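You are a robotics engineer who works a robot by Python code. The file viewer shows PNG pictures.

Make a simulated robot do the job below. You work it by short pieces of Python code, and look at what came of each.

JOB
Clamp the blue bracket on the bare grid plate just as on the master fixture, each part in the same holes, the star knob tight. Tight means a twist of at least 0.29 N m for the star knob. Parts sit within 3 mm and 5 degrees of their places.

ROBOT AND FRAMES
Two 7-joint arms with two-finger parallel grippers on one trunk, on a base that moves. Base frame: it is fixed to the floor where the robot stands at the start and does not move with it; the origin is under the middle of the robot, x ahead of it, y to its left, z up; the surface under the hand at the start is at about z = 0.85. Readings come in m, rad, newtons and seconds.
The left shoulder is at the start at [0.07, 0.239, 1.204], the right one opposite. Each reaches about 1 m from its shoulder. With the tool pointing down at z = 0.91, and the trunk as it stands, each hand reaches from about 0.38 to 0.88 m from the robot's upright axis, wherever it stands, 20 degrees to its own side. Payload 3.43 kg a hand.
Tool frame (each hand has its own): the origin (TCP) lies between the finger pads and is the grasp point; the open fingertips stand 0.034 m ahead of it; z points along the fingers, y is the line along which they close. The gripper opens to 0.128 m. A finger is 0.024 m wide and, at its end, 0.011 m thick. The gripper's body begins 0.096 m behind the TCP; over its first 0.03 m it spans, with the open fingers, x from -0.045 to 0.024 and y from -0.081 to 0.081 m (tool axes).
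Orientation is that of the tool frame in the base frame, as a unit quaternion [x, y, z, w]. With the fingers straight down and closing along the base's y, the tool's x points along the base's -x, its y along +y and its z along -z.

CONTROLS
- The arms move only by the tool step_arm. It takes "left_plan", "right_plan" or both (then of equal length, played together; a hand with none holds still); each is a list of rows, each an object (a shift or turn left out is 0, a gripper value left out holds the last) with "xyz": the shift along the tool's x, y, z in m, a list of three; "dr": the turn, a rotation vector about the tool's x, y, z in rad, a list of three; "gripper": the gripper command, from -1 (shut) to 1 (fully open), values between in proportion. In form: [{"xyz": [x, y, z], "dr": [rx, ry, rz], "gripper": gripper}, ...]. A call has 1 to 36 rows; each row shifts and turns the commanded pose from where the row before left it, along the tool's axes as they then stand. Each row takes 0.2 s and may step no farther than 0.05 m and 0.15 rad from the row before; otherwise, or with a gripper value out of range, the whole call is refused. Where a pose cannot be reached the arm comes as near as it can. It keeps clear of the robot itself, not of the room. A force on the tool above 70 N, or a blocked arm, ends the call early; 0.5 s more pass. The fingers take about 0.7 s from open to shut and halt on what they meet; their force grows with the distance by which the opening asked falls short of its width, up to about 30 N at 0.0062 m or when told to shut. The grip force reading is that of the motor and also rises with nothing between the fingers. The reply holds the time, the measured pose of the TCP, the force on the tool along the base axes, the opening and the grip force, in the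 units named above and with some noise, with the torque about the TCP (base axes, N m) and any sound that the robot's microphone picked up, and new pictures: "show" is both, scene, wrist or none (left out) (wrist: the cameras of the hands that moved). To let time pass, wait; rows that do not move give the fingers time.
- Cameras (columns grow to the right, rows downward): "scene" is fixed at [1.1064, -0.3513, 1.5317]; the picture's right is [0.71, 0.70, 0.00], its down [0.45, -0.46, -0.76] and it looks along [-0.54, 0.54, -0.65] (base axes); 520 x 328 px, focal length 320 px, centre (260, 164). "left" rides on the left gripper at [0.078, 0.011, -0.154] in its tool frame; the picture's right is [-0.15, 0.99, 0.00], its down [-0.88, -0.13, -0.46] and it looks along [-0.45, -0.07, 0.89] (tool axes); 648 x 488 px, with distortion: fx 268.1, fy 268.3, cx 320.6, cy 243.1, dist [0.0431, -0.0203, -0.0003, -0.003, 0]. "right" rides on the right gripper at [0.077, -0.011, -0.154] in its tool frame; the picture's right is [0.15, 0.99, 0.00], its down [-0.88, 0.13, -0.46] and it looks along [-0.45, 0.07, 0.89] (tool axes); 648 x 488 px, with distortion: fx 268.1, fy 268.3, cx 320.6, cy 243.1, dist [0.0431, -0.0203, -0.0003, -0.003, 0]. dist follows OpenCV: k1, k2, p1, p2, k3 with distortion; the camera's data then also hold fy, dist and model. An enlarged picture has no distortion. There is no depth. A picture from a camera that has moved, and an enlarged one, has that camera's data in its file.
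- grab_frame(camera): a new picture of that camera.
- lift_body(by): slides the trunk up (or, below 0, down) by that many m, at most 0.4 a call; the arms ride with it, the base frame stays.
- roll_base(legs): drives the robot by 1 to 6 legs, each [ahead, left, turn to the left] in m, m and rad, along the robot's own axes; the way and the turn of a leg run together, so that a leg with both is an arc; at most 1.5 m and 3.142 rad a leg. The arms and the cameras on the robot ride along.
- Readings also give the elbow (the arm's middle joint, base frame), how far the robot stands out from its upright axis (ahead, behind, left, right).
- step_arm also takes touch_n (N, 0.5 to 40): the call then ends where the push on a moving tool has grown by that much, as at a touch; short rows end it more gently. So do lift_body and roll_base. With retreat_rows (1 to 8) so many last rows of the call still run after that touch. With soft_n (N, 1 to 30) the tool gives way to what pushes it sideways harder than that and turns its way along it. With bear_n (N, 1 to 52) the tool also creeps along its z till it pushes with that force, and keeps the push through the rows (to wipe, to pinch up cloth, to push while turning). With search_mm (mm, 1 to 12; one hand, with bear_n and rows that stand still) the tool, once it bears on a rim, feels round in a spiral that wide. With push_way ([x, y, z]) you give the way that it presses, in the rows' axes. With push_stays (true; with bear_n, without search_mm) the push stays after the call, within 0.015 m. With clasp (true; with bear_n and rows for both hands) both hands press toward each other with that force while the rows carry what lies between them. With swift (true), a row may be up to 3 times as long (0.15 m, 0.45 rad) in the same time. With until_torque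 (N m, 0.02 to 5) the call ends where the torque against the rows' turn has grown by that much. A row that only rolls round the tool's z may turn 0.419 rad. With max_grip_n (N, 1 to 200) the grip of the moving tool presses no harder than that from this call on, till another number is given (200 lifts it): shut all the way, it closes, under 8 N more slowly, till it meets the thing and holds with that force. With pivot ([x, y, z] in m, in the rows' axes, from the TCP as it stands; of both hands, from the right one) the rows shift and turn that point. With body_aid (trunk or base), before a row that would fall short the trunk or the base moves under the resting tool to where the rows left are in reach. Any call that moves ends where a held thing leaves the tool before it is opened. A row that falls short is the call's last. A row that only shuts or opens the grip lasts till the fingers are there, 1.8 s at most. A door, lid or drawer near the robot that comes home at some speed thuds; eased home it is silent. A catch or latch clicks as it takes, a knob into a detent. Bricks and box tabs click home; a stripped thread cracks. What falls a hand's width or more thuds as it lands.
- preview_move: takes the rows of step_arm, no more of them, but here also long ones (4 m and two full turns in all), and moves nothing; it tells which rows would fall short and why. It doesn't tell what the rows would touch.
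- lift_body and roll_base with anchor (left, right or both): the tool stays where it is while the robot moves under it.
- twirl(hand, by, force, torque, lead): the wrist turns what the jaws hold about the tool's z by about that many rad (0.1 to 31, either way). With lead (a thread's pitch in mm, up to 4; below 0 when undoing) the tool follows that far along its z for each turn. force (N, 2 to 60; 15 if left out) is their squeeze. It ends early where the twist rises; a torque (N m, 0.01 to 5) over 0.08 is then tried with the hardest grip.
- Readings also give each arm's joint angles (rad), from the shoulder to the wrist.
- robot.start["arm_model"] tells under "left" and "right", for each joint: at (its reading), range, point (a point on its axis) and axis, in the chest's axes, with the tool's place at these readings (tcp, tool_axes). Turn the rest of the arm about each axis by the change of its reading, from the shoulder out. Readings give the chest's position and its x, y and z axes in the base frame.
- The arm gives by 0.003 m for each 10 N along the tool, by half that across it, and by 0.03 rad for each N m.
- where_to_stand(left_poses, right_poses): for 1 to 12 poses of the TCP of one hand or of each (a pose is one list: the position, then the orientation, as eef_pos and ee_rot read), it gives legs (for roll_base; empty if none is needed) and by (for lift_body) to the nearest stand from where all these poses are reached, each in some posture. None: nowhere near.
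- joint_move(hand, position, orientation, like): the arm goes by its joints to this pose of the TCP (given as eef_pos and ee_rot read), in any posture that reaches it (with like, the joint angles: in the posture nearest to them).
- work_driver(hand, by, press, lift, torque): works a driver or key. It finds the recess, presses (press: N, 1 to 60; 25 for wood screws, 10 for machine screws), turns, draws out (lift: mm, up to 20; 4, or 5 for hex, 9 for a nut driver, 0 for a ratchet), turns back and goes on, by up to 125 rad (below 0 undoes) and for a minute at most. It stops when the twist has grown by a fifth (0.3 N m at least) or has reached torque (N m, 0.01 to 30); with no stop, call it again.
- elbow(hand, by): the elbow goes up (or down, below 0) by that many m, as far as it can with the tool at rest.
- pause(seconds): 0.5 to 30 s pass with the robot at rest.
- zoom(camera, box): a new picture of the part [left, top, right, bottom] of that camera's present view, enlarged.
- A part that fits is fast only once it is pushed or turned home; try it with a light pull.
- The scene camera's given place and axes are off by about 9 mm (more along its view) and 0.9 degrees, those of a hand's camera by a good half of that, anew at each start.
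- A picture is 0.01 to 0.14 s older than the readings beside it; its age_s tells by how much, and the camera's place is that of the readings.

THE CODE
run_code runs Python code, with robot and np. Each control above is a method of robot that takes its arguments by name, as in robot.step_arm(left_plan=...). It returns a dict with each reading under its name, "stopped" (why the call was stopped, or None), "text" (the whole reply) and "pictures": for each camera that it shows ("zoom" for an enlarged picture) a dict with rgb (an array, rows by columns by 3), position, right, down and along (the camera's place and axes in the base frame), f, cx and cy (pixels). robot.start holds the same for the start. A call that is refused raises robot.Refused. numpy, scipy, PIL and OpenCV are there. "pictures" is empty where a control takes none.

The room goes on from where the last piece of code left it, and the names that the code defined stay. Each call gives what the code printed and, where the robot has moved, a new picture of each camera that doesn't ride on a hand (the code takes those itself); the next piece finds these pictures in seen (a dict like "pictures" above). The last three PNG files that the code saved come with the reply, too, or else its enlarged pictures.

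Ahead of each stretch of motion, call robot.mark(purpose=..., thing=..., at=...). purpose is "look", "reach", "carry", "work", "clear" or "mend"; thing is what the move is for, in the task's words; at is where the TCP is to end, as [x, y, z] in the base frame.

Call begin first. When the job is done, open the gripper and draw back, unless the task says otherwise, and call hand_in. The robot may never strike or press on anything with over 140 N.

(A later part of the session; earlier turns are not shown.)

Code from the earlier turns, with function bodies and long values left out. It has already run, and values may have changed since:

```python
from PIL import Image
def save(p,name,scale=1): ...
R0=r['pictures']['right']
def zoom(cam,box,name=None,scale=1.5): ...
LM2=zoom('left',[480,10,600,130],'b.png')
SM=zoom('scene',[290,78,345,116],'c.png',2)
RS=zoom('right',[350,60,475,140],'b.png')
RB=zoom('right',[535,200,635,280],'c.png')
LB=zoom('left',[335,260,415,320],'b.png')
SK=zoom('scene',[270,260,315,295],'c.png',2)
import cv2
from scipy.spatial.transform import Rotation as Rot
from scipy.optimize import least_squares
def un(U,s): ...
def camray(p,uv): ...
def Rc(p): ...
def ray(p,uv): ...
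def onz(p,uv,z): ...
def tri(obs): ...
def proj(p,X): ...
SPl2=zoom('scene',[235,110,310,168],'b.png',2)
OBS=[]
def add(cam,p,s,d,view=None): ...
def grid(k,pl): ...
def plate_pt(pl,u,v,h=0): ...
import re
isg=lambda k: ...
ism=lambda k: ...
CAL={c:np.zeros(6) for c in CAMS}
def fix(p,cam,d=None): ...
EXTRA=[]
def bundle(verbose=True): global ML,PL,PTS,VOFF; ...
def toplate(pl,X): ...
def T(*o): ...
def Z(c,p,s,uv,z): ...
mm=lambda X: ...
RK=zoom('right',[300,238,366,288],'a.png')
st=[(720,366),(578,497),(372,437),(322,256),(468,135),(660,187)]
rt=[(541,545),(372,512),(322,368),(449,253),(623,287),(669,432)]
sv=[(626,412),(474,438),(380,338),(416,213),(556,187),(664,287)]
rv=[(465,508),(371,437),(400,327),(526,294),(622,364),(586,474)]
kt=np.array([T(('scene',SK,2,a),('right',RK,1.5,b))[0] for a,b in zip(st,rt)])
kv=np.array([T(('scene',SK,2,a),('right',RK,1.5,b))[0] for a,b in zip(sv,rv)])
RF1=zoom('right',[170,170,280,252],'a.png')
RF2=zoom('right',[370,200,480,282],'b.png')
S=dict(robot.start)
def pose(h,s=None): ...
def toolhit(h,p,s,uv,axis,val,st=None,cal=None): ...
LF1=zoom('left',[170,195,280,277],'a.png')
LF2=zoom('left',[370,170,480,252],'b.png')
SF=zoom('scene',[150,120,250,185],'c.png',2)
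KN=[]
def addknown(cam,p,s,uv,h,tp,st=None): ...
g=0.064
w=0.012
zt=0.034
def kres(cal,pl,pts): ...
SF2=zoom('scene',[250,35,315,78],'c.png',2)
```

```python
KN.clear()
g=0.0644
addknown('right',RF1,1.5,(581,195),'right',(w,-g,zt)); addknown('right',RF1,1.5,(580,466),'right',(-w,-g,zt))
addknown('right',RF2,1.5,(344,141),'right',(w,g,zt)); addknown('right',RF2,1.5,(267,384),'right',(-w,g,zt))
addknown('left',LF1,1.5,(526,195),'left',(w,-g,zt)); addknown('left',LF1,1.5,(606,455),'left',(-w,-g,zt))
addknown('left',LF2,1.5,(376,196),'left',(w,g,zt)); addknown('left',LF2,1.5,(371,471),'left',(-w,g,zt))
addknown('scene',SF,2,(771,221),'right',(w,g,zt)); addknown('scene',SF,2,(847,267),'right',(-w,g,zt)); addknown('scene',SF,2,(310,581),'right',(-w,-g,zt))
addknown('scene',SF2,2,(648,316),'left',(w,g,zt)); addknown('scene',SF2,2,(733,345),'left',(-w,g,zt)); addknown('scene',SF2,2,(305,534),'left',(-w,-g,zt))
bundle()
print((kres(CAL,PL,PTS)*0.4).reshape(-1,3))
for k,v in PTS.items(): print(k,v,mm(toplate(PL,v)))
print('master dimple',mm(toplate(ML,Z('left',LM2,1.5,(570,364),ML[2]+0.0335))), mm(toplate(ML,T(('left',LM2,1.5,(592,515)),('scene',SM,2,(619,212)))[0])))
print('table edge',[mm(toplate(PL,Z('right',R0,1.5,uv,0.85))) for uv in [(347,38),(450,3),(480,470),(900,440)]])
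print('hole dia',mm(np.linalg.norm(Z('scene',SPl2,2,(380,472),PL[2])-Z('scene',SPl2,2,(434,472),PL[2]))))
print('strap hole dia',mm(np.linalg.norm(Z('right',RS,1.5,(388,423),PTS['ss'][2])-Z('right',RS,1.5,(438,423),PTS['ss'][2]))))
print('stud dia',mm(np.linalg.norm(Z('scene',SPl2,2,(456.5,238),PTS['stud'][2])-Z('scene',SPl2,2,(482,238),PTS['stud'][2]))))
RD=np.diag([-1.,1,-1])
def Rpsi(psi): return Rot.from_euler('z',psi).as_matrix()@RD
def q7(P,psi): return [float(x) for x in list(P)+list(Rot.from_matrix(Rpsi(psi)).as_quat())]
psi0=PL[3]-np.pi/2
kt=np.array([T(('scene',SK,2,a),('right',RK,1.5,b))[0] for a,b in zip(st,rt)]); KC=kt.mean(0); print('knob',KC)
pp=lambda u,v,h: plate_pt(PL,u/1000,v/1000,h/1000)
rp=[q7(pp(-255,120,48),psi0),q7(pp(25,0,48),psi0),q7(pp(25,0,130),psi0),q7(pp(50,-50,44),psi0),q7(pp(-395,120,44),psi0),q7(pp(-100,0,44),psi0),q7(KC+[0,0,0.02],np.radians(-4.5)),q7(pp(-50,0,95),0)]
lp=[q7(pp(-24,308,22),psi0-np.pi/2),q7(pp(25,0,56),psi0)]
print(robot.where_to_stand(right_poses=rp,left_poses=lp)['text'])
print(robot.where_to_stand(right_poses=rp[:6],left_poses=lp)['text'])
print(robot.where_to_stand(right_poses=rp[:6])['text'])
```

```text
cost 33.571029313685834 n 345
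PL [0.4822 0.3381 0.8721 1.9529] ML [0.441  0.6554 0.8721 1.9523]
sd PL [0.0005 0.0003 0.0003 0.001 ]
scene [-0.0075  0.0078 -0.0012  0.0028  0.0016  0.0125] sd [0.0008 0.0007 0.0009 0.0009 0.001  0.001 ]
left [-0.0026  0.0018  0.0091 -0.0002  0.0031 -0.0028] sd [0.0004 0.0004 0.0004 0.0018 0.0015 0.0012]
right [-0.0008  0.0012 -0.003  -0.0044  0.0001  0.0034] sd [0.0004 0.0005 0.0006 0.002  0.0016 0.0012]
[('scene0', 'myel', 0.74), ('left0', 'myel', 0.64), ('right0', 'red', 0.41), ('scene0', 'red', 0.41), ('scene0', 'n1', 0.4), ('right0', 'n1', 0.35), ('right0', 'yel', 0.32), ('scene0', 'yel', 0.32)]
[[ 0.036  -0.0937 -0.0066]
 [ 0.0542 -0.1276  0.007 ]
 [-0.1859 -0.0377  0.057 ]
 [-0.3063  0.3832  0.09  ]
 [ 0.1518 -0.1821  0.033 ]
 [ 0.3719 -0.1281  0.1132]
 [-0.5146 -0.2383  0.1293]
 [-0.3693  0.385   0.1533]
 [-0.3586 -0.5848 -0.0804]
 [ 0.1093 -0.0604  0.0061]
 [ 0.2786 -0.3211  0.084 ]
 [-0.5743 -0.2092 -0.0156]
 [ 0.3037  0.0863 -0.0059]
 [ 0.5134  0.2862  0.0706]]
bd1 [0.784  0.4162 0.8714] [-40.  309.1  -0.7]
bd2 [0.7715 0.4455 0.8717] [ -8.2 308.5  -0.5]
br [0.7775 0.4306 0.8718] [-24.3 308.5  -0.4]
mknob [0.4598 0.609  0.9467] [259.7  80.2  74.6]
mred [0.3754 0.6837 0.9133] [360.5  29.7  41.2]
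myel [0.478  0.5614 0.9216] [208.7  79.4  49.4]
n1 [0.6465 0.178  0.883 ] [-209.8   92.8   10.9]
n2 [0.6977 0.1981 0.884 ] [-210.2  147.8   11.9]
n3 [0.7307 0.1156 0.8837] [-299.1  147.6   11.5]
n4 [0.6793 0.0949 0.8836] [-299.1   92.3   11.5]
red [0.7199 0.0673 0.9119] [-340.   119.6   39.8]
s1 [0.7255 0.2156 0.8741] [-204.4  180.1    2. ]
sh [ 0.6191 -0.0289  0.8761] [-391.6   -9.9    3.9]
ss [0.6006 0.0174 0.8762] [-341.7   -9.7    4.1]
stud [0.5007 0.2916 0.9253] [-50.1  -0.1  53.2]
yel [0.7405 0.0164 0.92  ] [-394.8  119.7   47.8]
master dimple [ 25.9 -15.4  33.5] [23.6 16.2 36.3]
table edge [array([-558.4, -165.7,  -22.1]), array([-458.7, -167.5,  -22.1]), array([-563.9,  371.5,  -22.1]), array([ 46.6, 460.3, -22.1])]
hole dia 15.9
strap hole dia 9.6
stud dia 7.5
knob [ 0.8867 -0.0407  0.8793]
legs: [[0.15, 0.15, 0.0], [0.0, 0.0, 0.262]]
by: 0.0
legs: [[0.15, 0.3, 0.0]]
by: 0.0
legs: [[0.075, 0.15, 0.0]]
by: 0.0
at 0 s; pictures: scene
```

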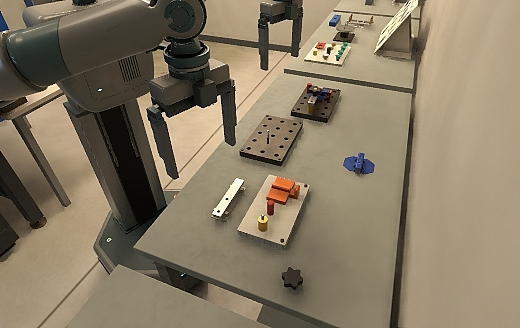

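```python
AM=robot.start['arm_model']
def fk(h,q,elb=False):
    m=AM[h]; R=np.eye(3); t=np.zeros(3); pts=[];axs=[]
    for i in range(7):
        a=np.array(m['axis'][i]); a=a/np.linalg.norm(a); p=np.array(m['point'][i])
        pts.append(R@p+t); axs.append(R@a)
        Ri=cv2.Rodrigues(a*(q[i]-m['at'][i]))[0]
        t=R@(p-Ri@p)+t; R=R@Ri
    P=R@np.array(m['tcp'])+t; Rt=R@np.array(m['tool_axes']).T
    return (P,Rt,np.array(pts),np.array(axs)) if elb else (P,Rt)
def ik(h,P,R,stand,q0=None,dz=0,marg=0.08):
    Rb=Rot.from_euler('z',stand[2]).as_matrix(); c=np.array([stand[0],stand[1],1.204+dz])+Rb@[0.006,0,0]
    Pc=Rb.T@(P-c); Rcx=Rb.T@R
    rg=np.array(AM[h]['range']); q=np.array(q0 if q0 is not None else AM[h]['at'],float)
    for it in range(150):
        p,r,pts,axs=fk(h,q,True)
        e=np.r_[Pc-p,0.3*cv2.Rodrigues(Rcx@r.T)[0].ravel()]
        if np.linalg.norm(e)<2e-4: break
        J=np.r_[np.cross(axs,p-pts).T,0.3*axs.T]
        dq=J.T@np.linalg.solve(J@J.T+1e-4*np.eye(6),e)
        at=((q<=rg[:,0]+marg+1e-6)&(dq<0))|((q>=rg[:,1]-marg-1e-6)&(dq>0))
        if at.any():
            J[:,at]=0; dq=J.T@np.linalg.solve(J@J.T+1e-4*np.eye(6),e)
        dq*=min(1,0.1/np.abs(dq).max()); q=np.clip(q+dq,rg[:,0]+marg,rg[:,1]-marg)
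    return q,np.linalg.norm(e),Rb@pts[3]+c
tg=[('nest',pp(-255,120,48),psi0),('nestP',pp(25,0,48),psi0),('redP',pp(50,-50,44),psi0),('yel',pp(-395,120,44),psi0),('yelP',pp(-100,0,44),psi0),('br-',pp(-24,308,22),psi0-np.pi/2),('br+',pp(-24,308,22),psi0+np.pi/2),('str-',pp(-325,-10,28),psi0-np.pi/2),('str+',pp(-325,-10,28),psi0+np.pi/2),('strP-',pp(-33,0,70),psi0-np.pi/2),('strP+',pp(-33,0,70),psi0+np.pi/2),('knob',KC+[0,0,0.02],-0.08),('knobP',pp(-50,0,95),0.38)]
for stand,dz in [((0,0,0),0),((0,0,0),-0.05),((0.13,0.06,0.38),0),((0.12,0.1,0.38),0)]:
    print('STAND',stand,dz, 'edge dist',-0.166-toplate(PL,[stand[0],stand[1],0])[1])
    for h in ('right','left'):
        for n,P,ps in tg:
            q,e,el=ik(h,P,Rpsi(ps),stand,dz=dz); print(' ',h,n,np.round(q,2),round(e*1000,1),np.round(el,2))
zoom('scene',[40,130,260,328],'a.png',2);
zoom('left',[0,0,330,250],'b.png');
```

```text
67  1.1  -0.8 ] 207.9 [ 0.46 -0.07  1.15]
  right br+ [ 1.71 -0.32 -2.19  1.21 -1.9   0.58 -2.92] 276.1 [ 0.47 -0.08  1.22]
  right str- [ 1.52  0.19 -1.69  1.56 -1.62  1.44 -0.58] 0.0 [ 0.5  -0.29  1.18]
  right str+ [ 2.07 -0.09 -2.49  1.95 -1.79  0.53 -2.92] 105.4 [ 0.46 -0.18  1.39]
  right strP- [ 1.54 -0.32 -1.62  1.24 -1.58  1.47 -0.33] 42.3 [ 0.47 -0.07  1.17]
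  right strP+ [ 1.8  -0.32 -1.89  1.61 -1.61  1.1  -2.92] 114.5 [ 0.46 -0.08  1.26]
  right knob [ 1.48 -0.14 -1.61  0.24 -1.58  1.39 -2.69] 60.7 [ 0.49 -0.13  1.17]
  right knobP [ 1.6  -0.32 -1.62  1.23 -1.53  1.49 -1.93] 28.0 [ 0.47 -0.07  1.19]
  left nest [-1.07  2.49  0.8   1.84  1.85 -0.85  1.35] 126.1 [0.39 0.48 1.36]
  left nestP [-0.81  2.34  0.3   2.17  1.71 -0.77  1.35] 0.0 [0.31 0.54 1.39]
  left redP [-0.74  2.25  0.24  2.33  1.55 -0.8   1.49] 0.0 [0.28 0.57 1.39]
  left yel [-1.07  2.49  0.88  1.91  1.77 -0.75  1.49] 232.1 [0.39 0.48 1.36]
  left yelP [-1.06  2.49  0.69  2.08  1.7  -0.91  1.58] 0.0 [0.39 0.48 1.36]
  left br- [-1.07  2.49  0.43  1.36  2.24 -0.8  -0.94] 91.6 [0.39 0.49 1.35]
  left br+ [-1.07  2.49  0.43  1.36  2.24 -0.8   2.2 ] 91.6 [0.39 0.49 1.35]
  left str- [-1.07  2.49  0.86  2.1   1.71 -0.78  0.09] 167.9 [0.39 0.48 1.36]
  left str+ [-1.07  2.49  0.83  2.    1.93 -0.76  2.92] 174.6 [0.39 0.48 1.36]
  left strP- [-0.93  2.33  0.6   2.15  1.71 -0.96 -0.11] 0.0 [0.33 0.54 1.37]
  left strP+ [-0.82  2.49  0.37  2.13  1.86 -0.74  2.92] 5.3 [0.34 0.49 1.42]
  left knob [-1.07  2.49  0.87  1.8   1.79 -0.63  0.92] 350.4 [0.39 0.48 1.36]
  left knobP [-0.8   2.49  0.45  2.14  1.88 -0.81  1.39] 0.0 [0.34 0.49 1.43]
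STAND (0, 0, 0) -0.05 edge dist 0.40747626710149853
  right nest [ 1.58 -0.2  -1.59  0.82 -1.55  1.56 -2.5 ] 0.0 [ 0.48 -0.12  1.16]
  right nestP [ 1.64 -0.32 -1.66  1.33 -1.49  1.33 -1.86] 77.7 [ 0.47 -0.07  1.15]
  right redP [ 1.6  -0.32 -1.63  1.38 -1.54  1.39 -1.66] 102.7 [ 0.47 -0.07  1.14]
  right yel [ 1.57  0.03 -1.58  0.91 -1.56  1.56 -2.65] 0.0 [ 0.5  -0.22  1.15]
  right yelP [ 1.59 -0.28 -1.61  1.25 -1.54  1.54 -1.99] 0.0 [ 0.47 -0.09  1.16]
  right br- [ 1.5  -0.32 -1.56  0.77 -1.68  1.17 -0.81] 203.3 [ 0.47 -0.07  1.14]
  right br+ [ 1.78 -0.32 -2.16  1.24 -1.85  0.61 -2.92] 278.0 [ 0.47 -0.08  1.2 ]
  right str- [ 1.6   0.19 -1.66  1.57 -1.54  1.49 -0.57] 0.0 [ 0.5  -0.29  1.16]
  right str+ [ 2.18 -0.09 -2.49  2.   -1.74  0.49 -2.92] 115.5 [ 0.43 -0.18  1.38]
  right strP- [ 1.61 -0.32 -1.56  1.26 -1.53  1.51 -0.35] 36.5 [ 0.46 -0.07  1.2 ]
  right strP+ [ 1.78 -0.32 -1.74  1.59 -1.62  1.28 -2.92] 119.2 [ 0.45 -0.08  1.26]
  right knob [ 1.54 -0.14 -1.6   0.24 -1.56  1.46 -2.69] 58.2 [ 0.49 -0.13  1.14]
  right knobP [ 1.72 -0.32 -1.62  1.23 -1.41  1.48 -1.95] 27.8 [ 0.47 -0.07  1.19]
  left nest [-1.07  2.49  0.9   1.8   1.88 -0.96  1.33] 108.6 [0.39 0.48 1.31]
  left nestP [-0.69  2.32  0.32  2.18  1.83 -0.87  1.27] 0.0 [0.28 0.54 1.37]
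  left redP [-0.6   2.23  0.24  2.34  1.7  -0.89  1.39] 0.0 [0.25 0.57 1.36]
  left yel [-1.07  2.49  0.95  1.84  1.88 -0.83  1.38] 216.0 [0.39 0.48 1.31]
  left yelP [-0.95  2.49  0.68  2.09  1.83 -0.95  1.51] 0.1 [0.37 0.48 1.34]
  left br- [-1.07  2.49  0.51  1.28  2.23 -0.94 -0.95] 71.3 [0.39 0.49 1.3 ]
  left br+ [-1.07  2.49  0.51  1.28  2.23 -0.94  2.19] 71.3 [0.39 0.49 1.3 ]
  left str- [-1.07  2.49  0.96  2.07  1.77 -0.88  0.08] 149.2 [0.39 0.48 1.31]
  left str+ [-1.07  2.49  0.92  1.97  1.96 -0.87  2.92] 157.1 [0.39 0.48 1.31]
  left strP- [-0.84  2.3   0.64  2.15  1.82 -1.05 -0.17] 0.0 [0.31 0.54 1.34]
  left strP+ [-0.7   2.49  0.38  2.15  1.96 -0.81  2.87] 0.1 [0.32 0.49 1.4 ]
  left knob [-1.07  2.49  0.93  1.77  1.81 -0.69  0.91] 334.6 [0.39 0.48 1.31]
  left knobP [-0.69  2.49  0.45  2.13  2.01 -0.88  1.3 ] 0.1 [0.31 0.49 1.41]
STAND (0.13, 0.06, 0.38) 0 edge dist 0.264479305857676
  right nest [ 1.51  0.58 -1.63  1.93 -1.65  1.5  -1.79] 0.1 [ 0.71 -0.19  1.18]
  right nestP [ 1.54 -0.07 -1.67  1.79 -1.62  1.48 -1.28] 0.0 [0.66 0.08 1.19]
  right redP [ 1.54 -0.16 -1.69  1.83 -1.63  1.47 -1.15] 0.0 [0.64 0.11 1.19]
  right yel [ 1.49  0.88 -1.61  1.97 -1.66  1.5  -2.05] 0.0 [ 0.68 -0.31  1.18]
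  right yelP [ 1.52  0.22 -1.67  2.08 -1.67  1.49 -1.28] 0.0 [ 0.7  -0.04  1.18]
  right br- [ 1.48 -0.24 -1.67  0.55 -1.55  1.46 -0.79] 0.0 [0.61 0.14 1.17]
  right br+ [ 1.88 -0.04 -2.31  1.41 -1.6   0.8  -2.92] 163.9 [0.64 0.07 1.33]
  right str- [ 1.5   0.82 -1.73  2.37 -1.75  1.46 -0.01] 0.0 [ 0.69 -0.29  1.18]
  right str+ [ 2.07  0.52 -2.49  2.41 -1.78  0.84 -2.92] 14.1 [ 0.68 -0.19  1.37]
  right strP- [ 1.63  0.06 -1.71  1.94 -1.56  1.42  0.31] 0.0 [0.68 0.03 1.23]
  right strP+ [ 1.52  0.07 -1.59  1.94 -1.63  1.57 -2.84] 0.0 [0.68 0.03 1.18]
  right knob [ 1.48  0.86 -1.61  1.48 -1.62  1.46 -2.06] 0.1 [ 0.68 -0.31  1.18]
  right knobP [ 1.61  0.1  -1.62  1.98 -1.55  1.52 -1.27] 0.0 [0.69 0.01 1.22]
  left nest [-1.07  2.49  1.    2.21  1.73 -0.73  1.41] 268.5 [0.32 0.65 1.36]
  left nestP [-1.07  2.49  0.82  2.37  1.55 -0.93  1.58] 40.0 [0.32 0.65 1.36]
  left redP [-1.07  2.49  0.77  2.43  1.53 -0.93  1.62] 30.0 [0.32 0.65 1.35]
  left yel [-1.07  2.49  1.06  2.28  1.64 -0.64  1.57] 382.5 [0.32 0.65 1.36]
  left yelP [-1.07  2.49  0.93  2.39  1.59 -0.85  1.62] 133.4 [0.32 0.65 1.36]
  left br- [-1.07  2.49  0.78  1.83  1.84 -0.75 -0.61] 185.9 [0.32 0.65 1.36]
  left br+ [-1.07  2.49  0.78  1.83  1.84 -0.75  2.53] 186.0 [0.32 0.65 1.36]
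  left str- [-1.07  2.49  1.04  2.43  1.57 -0.68  0.15] 316.6 [0.32 0.65 1.36]
  left str+ [-1.07  2.49  1.01  2.33  1.79 -0.64  2.92] 326.7 [0.32 0.65 1.36]
  left strP- [-1.07  2.49  0.94  2.38  1.63 -0.95  0.02] 72.8 [0.32 0.65 1.36]
  left strP+ [-1.07  2.49  0.92  2.28  1.78 -0.94  2.92] 82.2 [0.32 0.65 1.36]
  left knob [-1.07  2.49  1.04  2.15  1.73 -0.55  0.93] 501.5 [0.32 0.65 1.36]
  left knobP [-1.07  2.49  1.03  2.37  1.69 -1.    1.59] 76.6 [0.32 0.65 1.36]
STAND (0.12, 0.1, 0.38) 0 edge dist 0.25884394252925136
  right nest [ 1.51  0.68 -1.63  1.97 -1.65  1.51 -1.84] 0.0 [ 0.69 -0.19  1.18]
  right nestP [ 1.54  0.02 -1.67  1.91 -1.63  1.48 -1.25] 0.0 [0.66 0.08 1.19]
  right redP [ 1.53 -0.07 -1.69  1.96 -1.64  1.47 -1.11] 0.1 [0.65 0.12 1.19]
  right yel [ 1.49  0.97 -1.61  1.98 -1.65  1.49 -2.13] 0.0 [ 0.65 -0.31  1.18]
  right yelP [ 1.51  0.32 -1.67  2.17 -1.68  1.5  -1.29] 0.0 [ 0.7  -0.04  1.18]
  right br- [ 1.49 -0.08 -1.67  0.79 -1.56  1.45 -0.7 ] 0.0 [0.64 0.12 1.17]
  right br+ [ 1.86 -0.02 -2.31  1.54 -1.65  0.77 -2.92] 135.8 [0.64 0.1  1.33]
  right str- [ 1.5   0.94 -1.73  2.39 -1.75  1.46 -0.1 ] 0.0 [ 0.65 -0.3   1.18]
  right str+ [ 2.05  0.64 -2.49  2.43 -1.87  0.93 -2.92] 31.3 [ 0.67 -0.2   1.35]
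  right strP- [ 1.63  0.15 -1.71  2.05 -1.57  1.42  0.32] 0.0 [0.68 0.03 1.23]
  right strP+ [ 1.51  0.16 -1.59  2.05 -1.63  1.57 -2.83] 0.1 [0.69 0.03 1.18]
  right knob [ 1.48  0.91 -1.61  1.45 -1.61  1.45 -2.14] 0.0 [ 0.66 -0.29  1.18]
  right knobP [ 1.6   0.2  -1.61  2.08 -1.56  1.52 -1.26] 0.0 [0.69 0.01 1.22]
  left nest [-1.07  2.49  1.02  2.22  1.74 -0.7   1.43] 299.7 [0.31 0.69 1.36]
  left nestP [-1.07  2.49  0.87  2.39  1.56 -0.91  1.61] 68.9 [0.31 0.69 1.36]
  left redP [-1.07  2.49  0.83  2.43  1.58 -0.91  1.61] 57.2 [0.31 0.69 1.36]
  left yel [-1.07  2.49  1.08  2.29  1.64 -0.61  1.59] 415.4 [0.31 0.69 1.36]
  left yelP [-1.07  2.49  0.96  2.41  1.6  -0.82  1.64] 164.2 [0.31 0.69 1.36]
  left br- [-1.07  2.49  0.81  1.87  1.81 -0.74 -0.55] 207.1 [0.31 0.69 1.36]
  left br+ [-1.07  2.49  0.81  1.86  1.83 -0.74  2.57] 207.2 [0.31 0.69 1.36]
  left str- [-1.07  2.49  1.06  2.43  1.58 -0.65  0.17] 350.0 [0.31 0.69 1.36]
  left str+ [-1.07  2.49  1.14  2.31  1.78 -0.72  2.92] 355.5 [0.31 0.69 1.36]
  left strP- [-1.07  2.49  0.98  2.4   1.63 -0.92  0.04] 103.1 [0.31 0.69 1.36]
  left strP+ [-1.07  2.49  0.95  2.29  1.8  -0.91  2.92] 111.6 [0.31 0.69 1.36]
  left knob [-1.07  2.49  1.06  2.17  1.71 -0.53  0.97] 534.0 [0.31 0.69 1.36]
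  left knobP [-1.07  2.49  1.06  2.39  1.69 -0.97  1.61] 107.5 [0.31 0.69 1.36]
at 0 s; pictures: a.png, b.png
```

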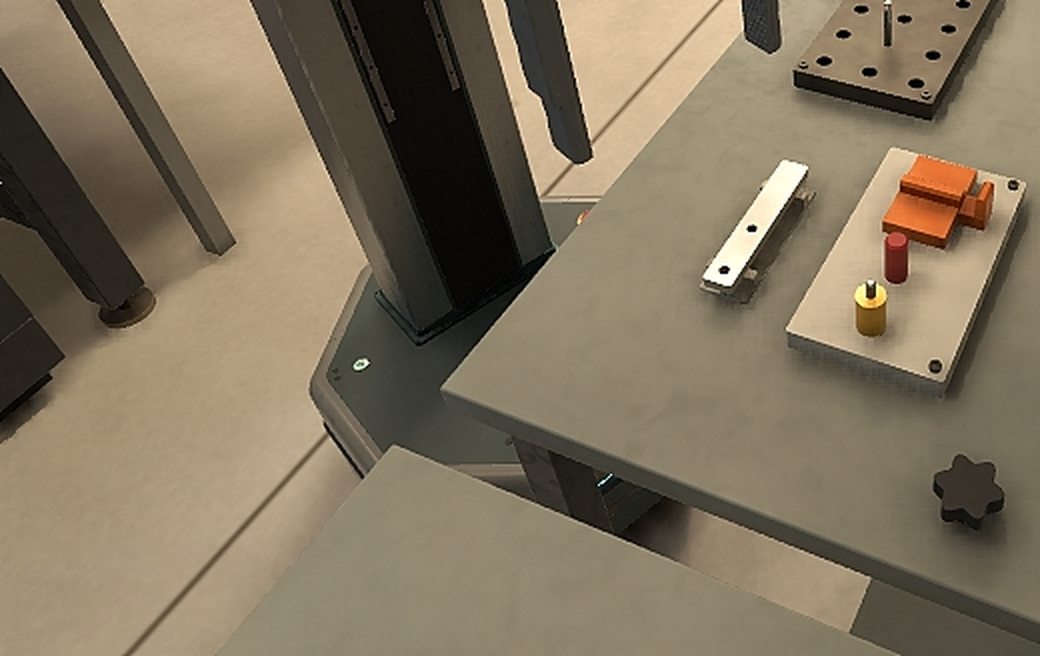

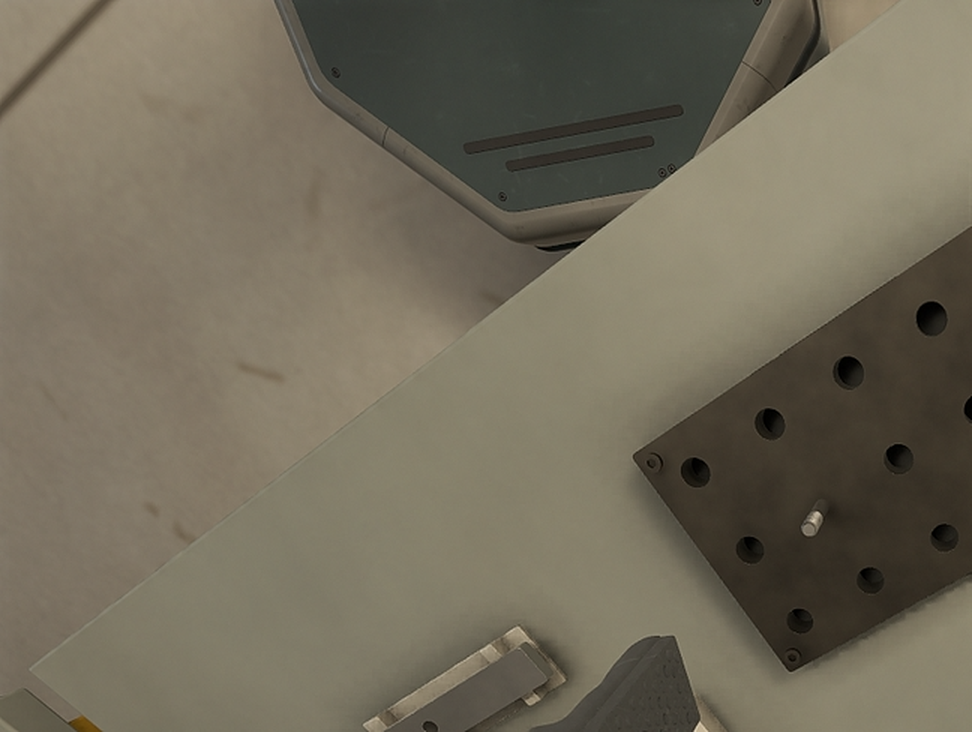

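```python
tg2=[t for t in tg if not t[0].endswith('+')]+[('strH',pp(-320,-10,120),psi0-np.pi/2),('redH',pp(50,-50,120),psi0)]
for stand in [(0.09,0.12,0.38),(0.09,0.10,0.38),(0.08,0.14,0.38),(0.10,0.13,0.38)]:
    print('STAND',stand,'edge dist',-0.166-toplate(PL,[stand[0],stand[1],0])[1])
    for n,P,ps in tg2:
        q,e,el=ik('right',P,Rpsi(ps),stand)
        if n in('redP','br-','str-','strH','knob','redH'): print(' ',n,np.round(q,2),round(e*1000,1))
```

```text
STAND (0.09, 0.12, 0.38) edge dist 0.2792234878048986
  redP [ 1.53  0.01 -1.69  1.99 -1.65  1.48 -1.16] 0.0
  br- [ 1.49 -0.06 -1.67  0.73 -1.56  1.45 -0.78] 0.0
  str- [ 1.5   1.   -1.72  2.33 -1.74  1.45 -0.24] 0.0
  knob [ 1.47  0.9  -1.6   1.32 -1.6   1.45 -2.25] 0.0
  strH [ 1.7   1.   -1.65  2.35 -1.5   1.54 -0.23] 0.0
  redH [ 1.66  0.02 -1.59  2.   -1.49  1.52 -1.17] 0.0
STAND (0.09, 0.1, 0.38) edge dist 0.28668061485708285
  redP [ 1.53 -0.03 -1.68  1.92 -1.64  1.48 -1.19] 0.0
  br- [ 1.48 -0.15 -1.66  0.57 -1.55  1.46 -0.85] 0.0
  str- [ 1.5   0.95 -1.72  2.31 -1.73  1.45 -0.2 ] 0.0
  knob [ 1.48  0.86 -1.61  1.32 -1.6   1.46 -2.22] 0.0
  strH [ 1.7   0.94 -1.65  2.33 -1.5   1.54 -0.19] 0.0
  redH [ 1.66 -0.02 -1.59  1.93 -1.49  1.52 -1.19] 0.1
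STAND (0.08, 0.14, 0.38) edge dist 0.2810452515286581
  redP [ 1.53  0.06 -1.68  2.04 -1.66  1.49 -1.16] 0.0
  br- [ 1.49 -0.01 -1.66  0.79 -1.56  1.45 -0.78] 0.1
  str- [ 1.5   1.06 -1.71  2.32 -1.73  1.45 -0.3 ] 0.0
  knob [ 1.47  0.91 -1.6   1.28 -1.6   1.45 -2.31] 0.1
  strH [ 1.7   1.06 -1.65  2.34 -1.5   1.55 -0.3 ] 0.0
  redH [ 1.66  0.07 -1.59  2.05 -1.5   1.52 -1.17] 0.0
STAND (0.1, 0.13, 0.38) edge dist 0.2662160335028626
  redP [ 1.53  0.01 -1.69  2.03 -1.66  1.48 -1.12] 0.1
  br- [ 1.49 -0.01 -1.67  0.85 -1.56  1.45 -0.71] 0.0
  str- [ 1.5   1.03 -1.72  2.37 -1.75  1.45 -0.22] 0.0
  knob [ 1.47  0.93 -1.61  1.37 -1.61  1.45 -2.24] 0.0
  strH [ 1.7   1.03 -1.65  2.39 -1.5   1.54 -0.22] 0.0
  redH [ 1.66  0.02 -1.59  2.04 -1.49  1.51 -1.13] 0.0
at 0 s; pictures: none, as the robot has not moved
```

```python
th=0.382; V=np.array([[np.sin(th),-(1-np.cos(th))],[1-np.cos(th),np.sin(th)]])/th
a,lft=np.linalg.solve(V,[0.081,0.139])
end=Rot.from_euler('z',th).apply(S['right_eef_pos'])+[0.08,0.14,0]
robot.mark(purpose='reach',thing='orange nest block',at=[float(x) for x in end])
r=robot.roll_base(legs=[[float(a),float(lft),th]]); S.update(r); print(r['text'])
R1=robot.grab_frame(camera='right')['pictures']['right']; L1=robot.grab_frame(camera='left')['pictures']['left']
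save(R1,'a.png',1.5); save(L1,'b.png',1.5)
```

```text
clock: 2.4
left_eef_pos: [0.4006, 0.6551, 1.1693]
left_ee_rot: [-0.189, 0.982, 0.0, 0.0]
left_ft_force: [-0.7, 0.2, -0.5]
left_ft_torque: [0.02, -0.02, 0.02]
left_finger_gap: 0.1281
left_finger_force: 0.0
left_joint angles: [-0.384, 2.299, 0.525, 2.002, 2.196, -1.33, 0.684]
left_elbow: [0.0681, 0.7249, 1.4679]
right_eef_pos: [0.7575, 0.3093, 1.1701]
right_ee_rot: [-0.189, 0.982, 0.0, 0.0]
right_ft_force: [-0.2, 0.1, -0.2]
right_ft_torque: [0.01, 0.01, -0.03]
right_finger_gap: 0.1278
right_finger_force: 0.0
right_joint angles: [1.847, 0.318, -1.477, 1.236, -1.379, 1.82, -2.185]
right_elbow: [0.6464, -0.0011, 1.3197]
trunk travel left (down, up): [-0.684, 0.256]
robot x, y, heading: [0.085, 0.143, 0.386]
stands out: [0.743, 0.299, 0.637, 0.419]
chest position: [0.0867, 0.1441, 1.2023]
chest axes: [[0.9277, 0.3732, -0.0037], [-0.3732, 0.9277, -0.0005], [0.0033, 0.0019, 1.0]]
at 2 s; pictures: scene, a.png, b.png
```

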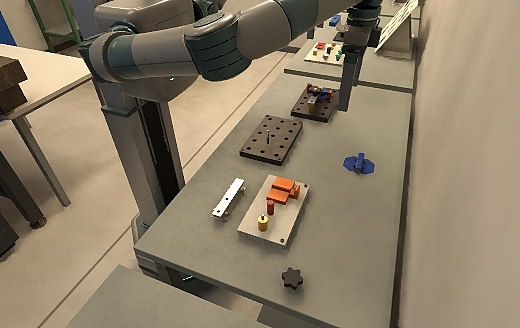

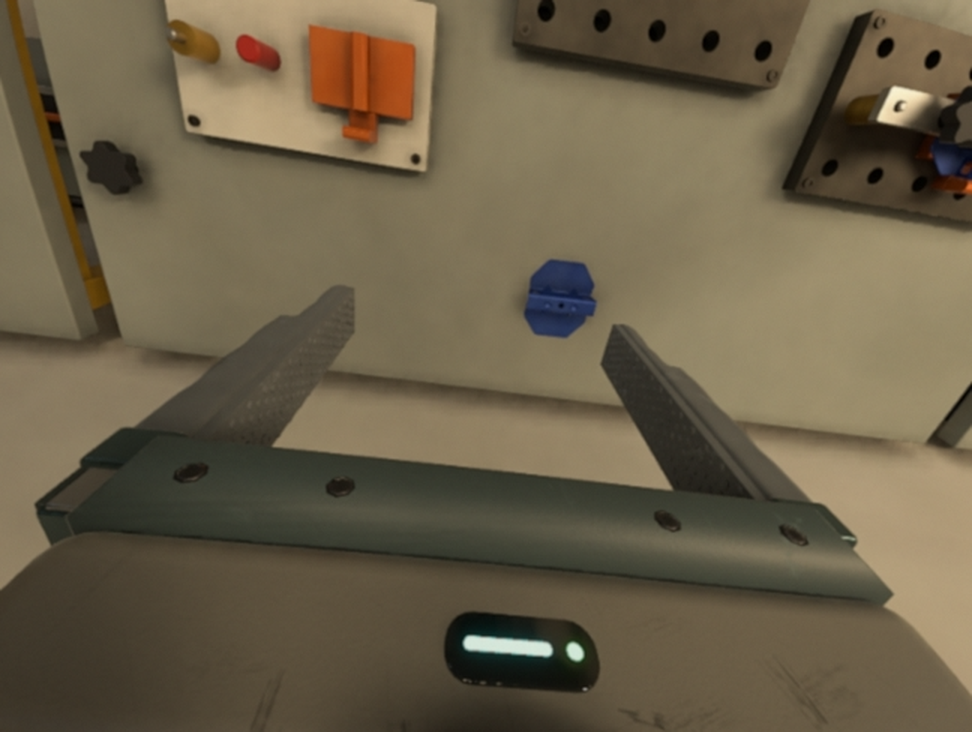

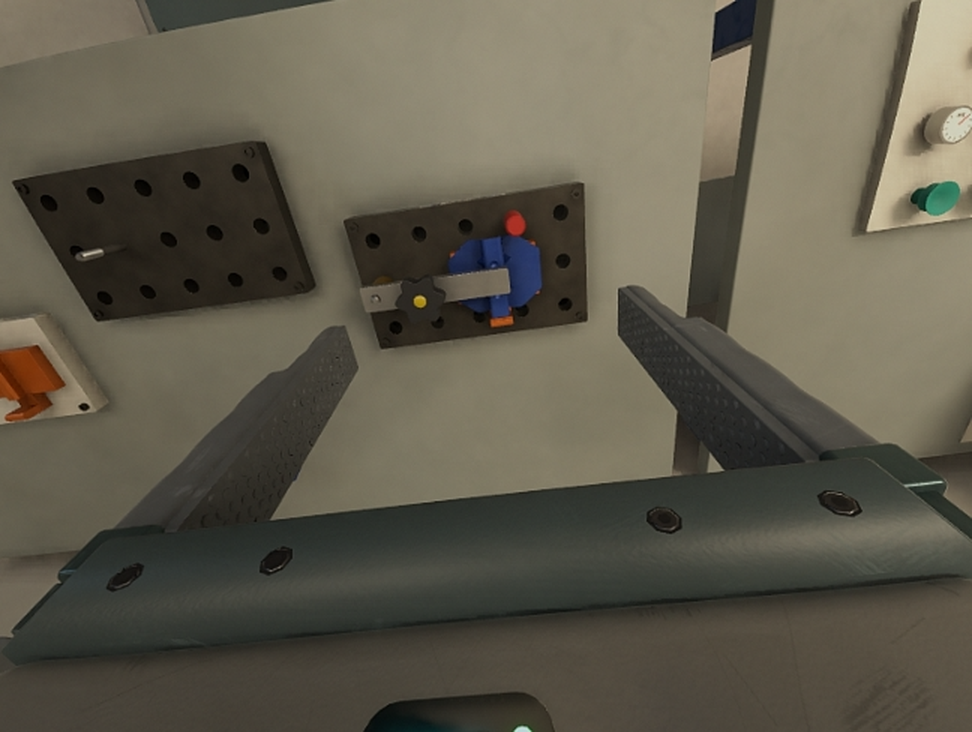

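```python
from scipy.ndimage import map_coordinates, gaussian_filter
def projd(p,X):
    c=(np.atleast_2d(X)-p['position'])@Rc(p)
    if p.get('dist') is None: return proj(p,np.atleast_2d(X))
    K=np.array([[p['f'],0,p['cx']],[0,p['fy'],p['cy']],[0,0,1]])
    return cv2.projectPoints(c.reshape(-1,1,3),np.zeros(3),np.zeros(3),K,np.array(p['dist']))[0].reshape(-1,2)
def frame(cam): return robot.grab_frame(camera=cam)['pictures'][cam]
def zoomat(cam,X,mag=6,full=None,name=None,scale=None):
    full=full or frame(cam); H,W=full['rgb'].shape[:2]
    u,v=projd(fix(full,cam),X)[0]; hw,hh=W/mag/2,H/mag/2
    if not(0<u<W and 0<v<H): return None
    u=np.clip(u,hw,W-hw); v=np.clip(v,hh,H-hh)
    return zoom(cam,[u-hw,v-hh,u+hw,v+hh],name,scale or (2 if cam=='scene' else 1.5))
def circ(cam,p,X,r,rng=0.003,sign=1):
    q=fix(p,cam); g=gaussian_filter(np.log(p['rgb'].astype(float).mean(2)+10),0.8); X=np.array(X,float)
    an=np.linspace(0,2*np.pi,72,endpoint=False); D=np.stack([np.cos(an),np.sin(an),0*an],1)
    for it,rg in enumerate((rng,rng/2,0.0008)):
        rs=np.linspace(r-rg,r+rg,61); uv=proj(q,X+D[:,None,:]*rs[None,:,None])
        if uv.min()<0 or uv[...,0].max()>g.shape[1]-1 or uv[...,1].max()>g.shape[0]-1: return None
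        I=map_coordinates(g,[uv[...,1],uv[...,0]],order=1); G=np.gradient(I,axis=1); G=np.abs(G) if sign==0 else G*sign
        rr=rs[G.argmax(1)]
        s=least_squares(lambda x:(x[0]*D[:,0]+x[1]*D[:,1]+x[2]-rr*1000),[0,0,r*1000],loss='cauchy',f_scale=0.2)
        X[:2]+=s.x[:2]/1000
        if it>0: r=s.x[2]/1000
    return proj(q,X),X,r,float(np.mean(np.abs(s.fun)<0.25))
def holes(cam,view,names,show=True):
    full=frame(cam); out=[]
    for k in names:
        X=grid(k,PL) if isg(k) else grid(k[1:],ML)
        p=zoomat(cam,X,5,full)
        if p is None: continue
        c=circ(cam,p,X,0.008)
        if c is None: continue
        ok=c[3]>0.75 and abs(c[2]-0.008)<0.0005
        if show: print(view,k,mm(c[1]-X)[:2],round(c[2]*2000,2),round(c[3],2),ok)
        if ok:
            OBS[:]=[o for o in OBS if not(o[3]==k and o[4]==view)]; OBS.append((cam,p,c[0],k,view)); out.append(c[1]-X)
    return np.array(out)
# refine old hand-picked hole observations
for i,o in enumerate(OBS):
    if isg(o[3]) or ism(o[3]):
        X=grid(o[3],PL) if isg(o[3]) else grid(o[3][1:],ML); c=circ(o[0],o[1],X,0.008)
        if c and c[3]>0.7: OBS[i]=(o[0],o[1],c[0],o[3],o[4])
ALL=[a+str(i) for a in 'ABC' for i in range(5) if a+str(i)!='B1']
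MH=['mA0','mA1','mA2','mA4','mB4','mC0','mC1','mC4']
holes('left','left1',ALL+MH); holes('right','right1',ALL+MH)
def ortho(cam,p,pl,u,v,h,half=60,px=800,name=None,step=10,marks=()):
    q=fix(p,cam); t=(np.arange(px)+0.5)/px*2*half-half
    a=pl[3]; eu=np.array([np.cos(a),np.sin(a),0]); ev=np.array([np.sin(a),-np.cos(a),0])
    X=plate_pt(pl,u/1000,v/1000,h/1000)+t[None,:,None]*eu/1000+t[:,None,None]*ev/1000
    uv=proj(q,X).astype(np.float32); im=cv2.remap(np.ascontiguousarray(p['rgb']).astype(np.uint8),uv[...,0],uv[...,1],cv2.INTER_CUBIC)
    im=(255*(im/255.)**0.7).astype(np.uint8); ov=im.copy(); k=px/(2*half)
    for x in np.arange(np.ceil((u-half)/step)*step,u+half,step):
        c=int(round((x-u+half)*k)); cv2.line(ov,(c,0),(c,px),(0,255,255),1); cv2.putText(im,'%d'%x,(c+2,12),0,0.4,(255,255,255),1)
    for y in np.arange(np.ceil((v-half)/step)*step,v+half,step):
        c=int(round((y-v+half)*k)); cv2.line(ov,(0,c),(px,c),(0,255,255),1); cv2.putText(im,'%d'%y,(2,c-2),0,0.4,(255,255,255),1)
    im=cv2.addWeighted(im,0.75,ov,0.25,0)
    for (mu,mv,mr) in marks: cv2.circle(im,(int(round((mu-u+half)*k)),int(round((mv-v+half)*k))),int(round(mr*k)),(0,255,0),1,cv2.LINE_AA)
    if name: Image.fromarray(im).save(name)
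    return im
LM3=zoomat('left',plate_pt(ML,0.025,0,0.02),6,name='a.png')
LM4=zoomat('left',plate_pt(ML,-0.06,0,0.05),6,name='b.png')
RT1=zoomat('right',pp(-300,120,20),3,name='c.png')
bundle()
```

```text
left1 A0 [-0.5 -0.7] 15.99 0.97 True
left1 A1 [-0.5 -0.8] 15.96 0.97 True
left1 A2 [-0.3 -0.9] 15.98 0.97 True
left1 A3 [-0.2 -1. ] 16.01 1.0 True
left1 A4 [-0.1 -1.1] 16.04 0.97 True
left1 B0 [-0.8 -0.9] 15.8 0.67 False
left1 B2 [-0.4 -1. ] 15.97 0.94 True
left1 B3 [-0.3 -1.1] 15.99 0.99 True
left1 B4 [-0.2 -1.2] 16.02 0.99 True
left1 C0 [-0.8 -0.9] 15.93 0.88 True
left1 C1 [-0.6 -1. ] 15.93 0.94 True
left1 C2 [-0.5 -1.2] 15.95 0.93 True
left1 C3 [-0.4 -1.3] 15.96 1.0 True
left1 C4 [-0.2 -1.3] 15.97 0.96 True
left1 mA0 [-0.  -1.2] 16.04 0.94 True
left1 mA1 [ 0.1 -1.3] 16.01 0.88 True
left1 mA2 [ 0.1 -1.3] 15.95 0.75 False
left1 mA4 [ 0.4 -1.4] 16.04 0.97 True
left1 mB4 [ 0.3 -1.6] 16.02 0.97 True
left1 mC0 [-0.2 -1.3] 15.98 0.94 True
left1 mC1 [-0.1 -1.5] 16.03 0.76 True
left1 mC4 [ 0.2 -1.7] 15.95 0.93 True
right1 C1 [0.9 0.8] 15.93 0.99 True
right1 C2 [1.  0.8] 15.95 0.99 True
right1 C3 [1.  0.7] 15.91 1.0 True
right1 C4 [1.1 0.6] 15.88 0.99 True
right1 mA0 [1.2 0.6] 15.7 0.96 True
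right1 mA1 [1.2 0.4] 15.68 0.96 True
right1 mC0 [0.9 0.7] 15.76 0.96 True
right1 mC1 [0.8 0.6] 15.64 0.93 True
cost 39.02502256924317 n 441
PL [0.4823 0.3378 0.8721 1.9528] ML [0.4411 0.655  0.8721 1.9527]
sd PL [0.0004 0.0003 0.0003 0.0009]
scene [-0.0072  0.0077 -0.0016  0.0025  0.0013  0.0127] sd [0.0007 0.0007 0.0008 0.0008 0.0008 0.001 ]
left [-0.0024  0.0017  0.0088 -0.0006  0.003  -0.0035] sd [0.0003 0.0004 0.0004 0.0015 0.0011 0.001 ]
right [-0.0007  0.0015 -0.0034 -0.0034 -0.0003  0.0028] sd [0.0004 0.0004 0.0006 0.0017 0.0013 0.001 ]
[('scene0', 'myel', 0.75), ('left0', 'myel', 0.64), ('right0', 'red', 0.41), ('scene0', 'red', 0.41), ('scene0', 'n1', 0.37), ('right0', 'n1', 0.35), ('right0', 'yel', 0.33), ('scene0', 'yel', 0.33)]
at 2 s; pictures: a.png, b.png, c.png
```

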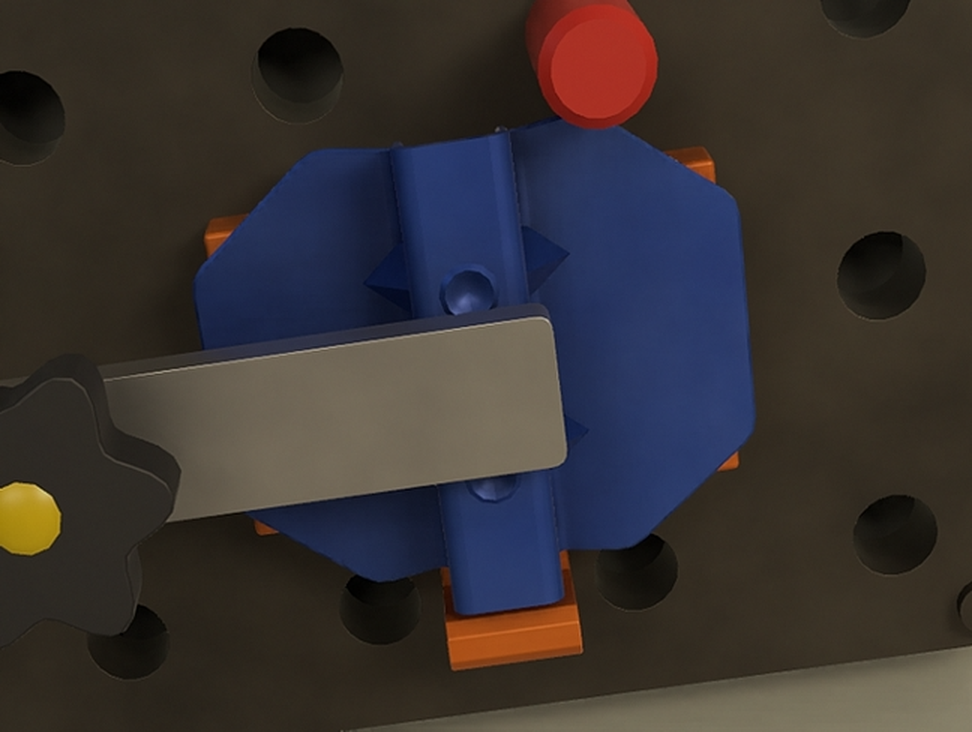

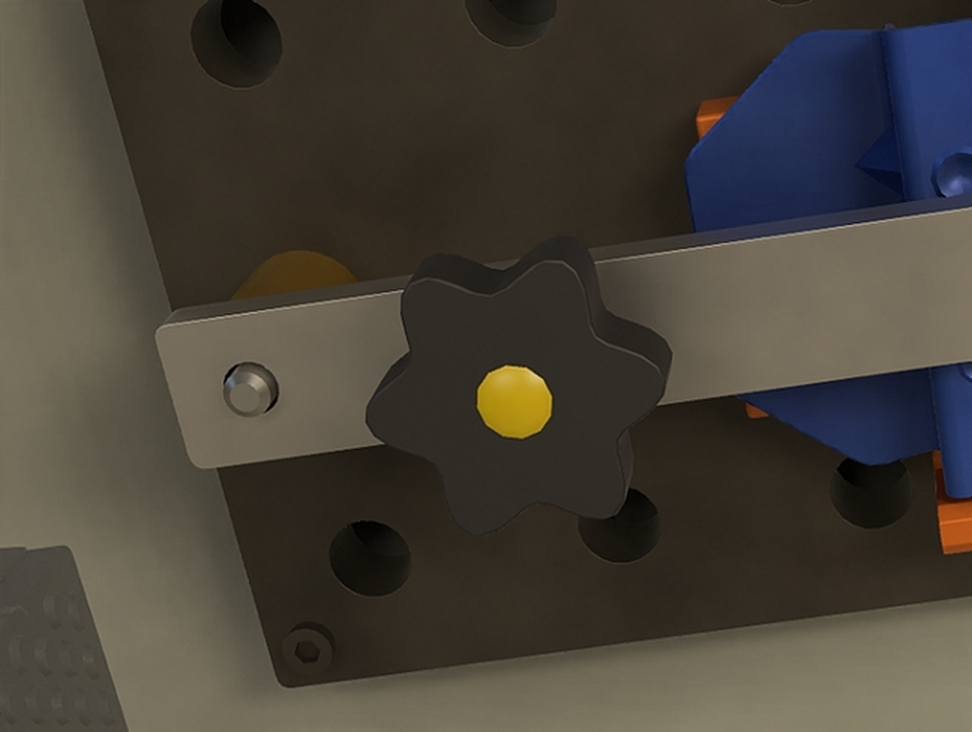

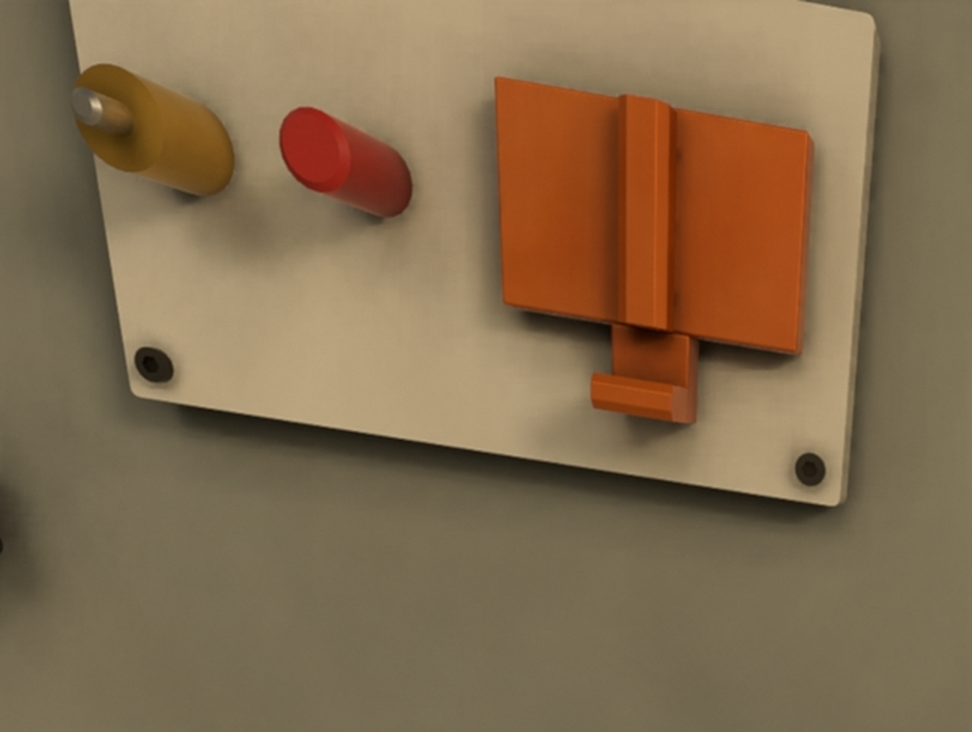

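```python
add('right',RT1,1.5,dict(n4=(496,77),n1=(807,132),n2=(797,351),n3=(503,303),red=(309,146),yel=(85,105)),'right1')
add('left',LM3,1.5,dict(mred=(598,69),md1=(468,291)),'left1'); add('left',LM2,1.5,dict(md1=(570,364)))
from scipy.spatial.transform import Slerp
G=lambda gap: float(np.clip(gap/0.064-1,-1,1))
def rows_from(P0,R0,Ps,Rs,gs=None):
    rows=[]
    for i,(P,R) in enumerate(zip(Ps,Rs)):
        row={'xyz':[float(x) for x in R0.T@(P-P0)],'dr':[float(x) for x in Rot.from_matrix(R0.T@R).as_rotvec()]}
        if gs is not None and gs[i] is not None: row['gripper']=float(gs[i])
        rows.append(row); P0,R0=P,R
    return rows
def plan(wps,R1=None,gap=None,vmax=0.04,blend=0.04,rot=(0,1),gspan=(0,0.7),h='right',nmin=2):
    P0,R0=pose(h); R1=R0 if R1 is None else R1
    W=[P0]+[np.array(x,float) for x in wps]; pts=[W[0]]
    for i in range(1,len(W)-1):
        a,b,c=W[i-1],W[i],W[i+1]; la,lc=np.linalg.norm(b-a),np.linalg.norm(c-b)
        s=b+(a-b)/la*min(blend,la/2); e=b+(c-b)/lc*min(blend,lc/2)
        for t in np.linspace(0,1,12): pts.append((1-t)**2*s+2*t*(1-t)*b+t*t*e)
    pts.append(W[-1]); pts=np.array(pts); d=np.r_[0,np.cumsum(np.linalg.norm(np.diff(pts,axis=0),axis=1))]; Ln=max(d[-1],1e-9)
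    rv=Rot.from_matrix(R0.T@R1).as_rotvec()
    for n in range(nmin,37):
        wv=np.minimum(1,np.minimum(np.arange(1,n+1),np.arange(n,0,-1))/2.5); s=np.cumsum(wv)/wv.sum()
        f=np.clip((s-rot[0])/(rot[1]-rot[0]),0,1)
        if np.diff(np.r_[0,s]).max()*Ln<=vmax and np.diff(np.r_[0,f]).max()*np.linalg.norm(rv)<=0.145: break
    Ps=[np.array([np.interp(x*Ln,d,pts[:,k]) for k in range(3)]) for x in s]
    Rs=[R0@Rot.from_rotvec(rv*x).as_matrix() for x in f]
    gs=None
    if gap is not None:
        k=int(np.argmax(s>=gspan[0])); gs=[G(gap) if i==k else None for i in range(n)]
    return rows_from(P0,R0,Ps,Rs,gs)
def state(h='right'):
    P,R=pose(h); e=Rot.from_matrix(R@RD.T).as_rotvec(); psi=np.arctan2(-R[1,0],-R[0,0])
    print('t',S['clock'],'tcp(uvh)',mm(toplate(PL,P)),'psi-psi0 deg %.2f'%np.degrees(psi-(PL[3]-np.pi/2)),'z',R[:,2],'F',S[h+'_ft_force'],'T',S[h+'_ft_torque'],'gap',S[h+'_finger_gap'],'gf',S[h+'_finger_force'],'stopped',S['stopped'])
def step(rows,full=False,**kw):
    r=robot.step_arm(right_plan=rows,**kw); S.update(r); state()
    if full: print(r['text'])
    else:
        for ln in r['text'].splitlines():
            if not re.match(r'(left_|right_(eef|ee_rot|ft_force:|ft_torque:|finger|elbow)|clock|trunk travel|robot x|stands out|chest)',ln): print('   ',ln)
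    return r
def mark(pur,thing,P): robot.mark(purpose=pur,thing=thing,at=[round(float(x),4) for x in P])
bundle(False); psi0=PL[3]-np.pi/2
print('master dimple',mm(toplate(ML,PTS['md1'])))
NC=np.mean([PTS['n%d'%i] for i in (1,2,3,4)],0); print(mm(toplate(PL,NC)))
tgt=NC+[0,0,0.034+0.04]
rows=plan([tgt+[0,0,0.04],tgt],Rpsi(psi0),gap=0.04)
print(len(rows),robot.preview_move(right_plan=rows)['text'])
mark('reach','orange nest block',NC+[0,0,0.0355])
step(rows); print(mm(toplate(PL,tgt)))
R2=frame('right'); save(R2,'a.png',1.5)
RN2=zoomat('right',NC,3.5,R2,name='b.png')
holes('right','right2',ALL);
```

```text
master dimple [ 24.9 -16.2  35.8]
[-254.5  120.1   11.6]
9 every row is in reach
t 5.3 tcp(uvh) [-255.6  119.1   87.7] psi-psi0 deg -0.10 z [-0.0043  0.0012 -1.    ] F [-0.2, -0.4, 1.2] T [0.0, 0.03, -0.04] gap 0.0402 gf 0.0 stopped None
    right_joint angles: [1.604, 0.784, -1.625, 1.946, -1.559, 1.531, -1.977]
    right joints allow a turn about the tool's z of: [4.887, -0.873]
[-254.5  120.1   85.6]
right2 B0 [ 0.7 -1.1] 15.98 1.0 True
right2 C0 [ 0.6 -1.2] 15.93 1.0 True
right2 C1 [ 0.6 -1.4] 15.85 1.0 True
right2 C2 [ 0.7 -1.6] 15.8 1.0 True
at 5 s; pictures: scene, a.png, b.png
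```

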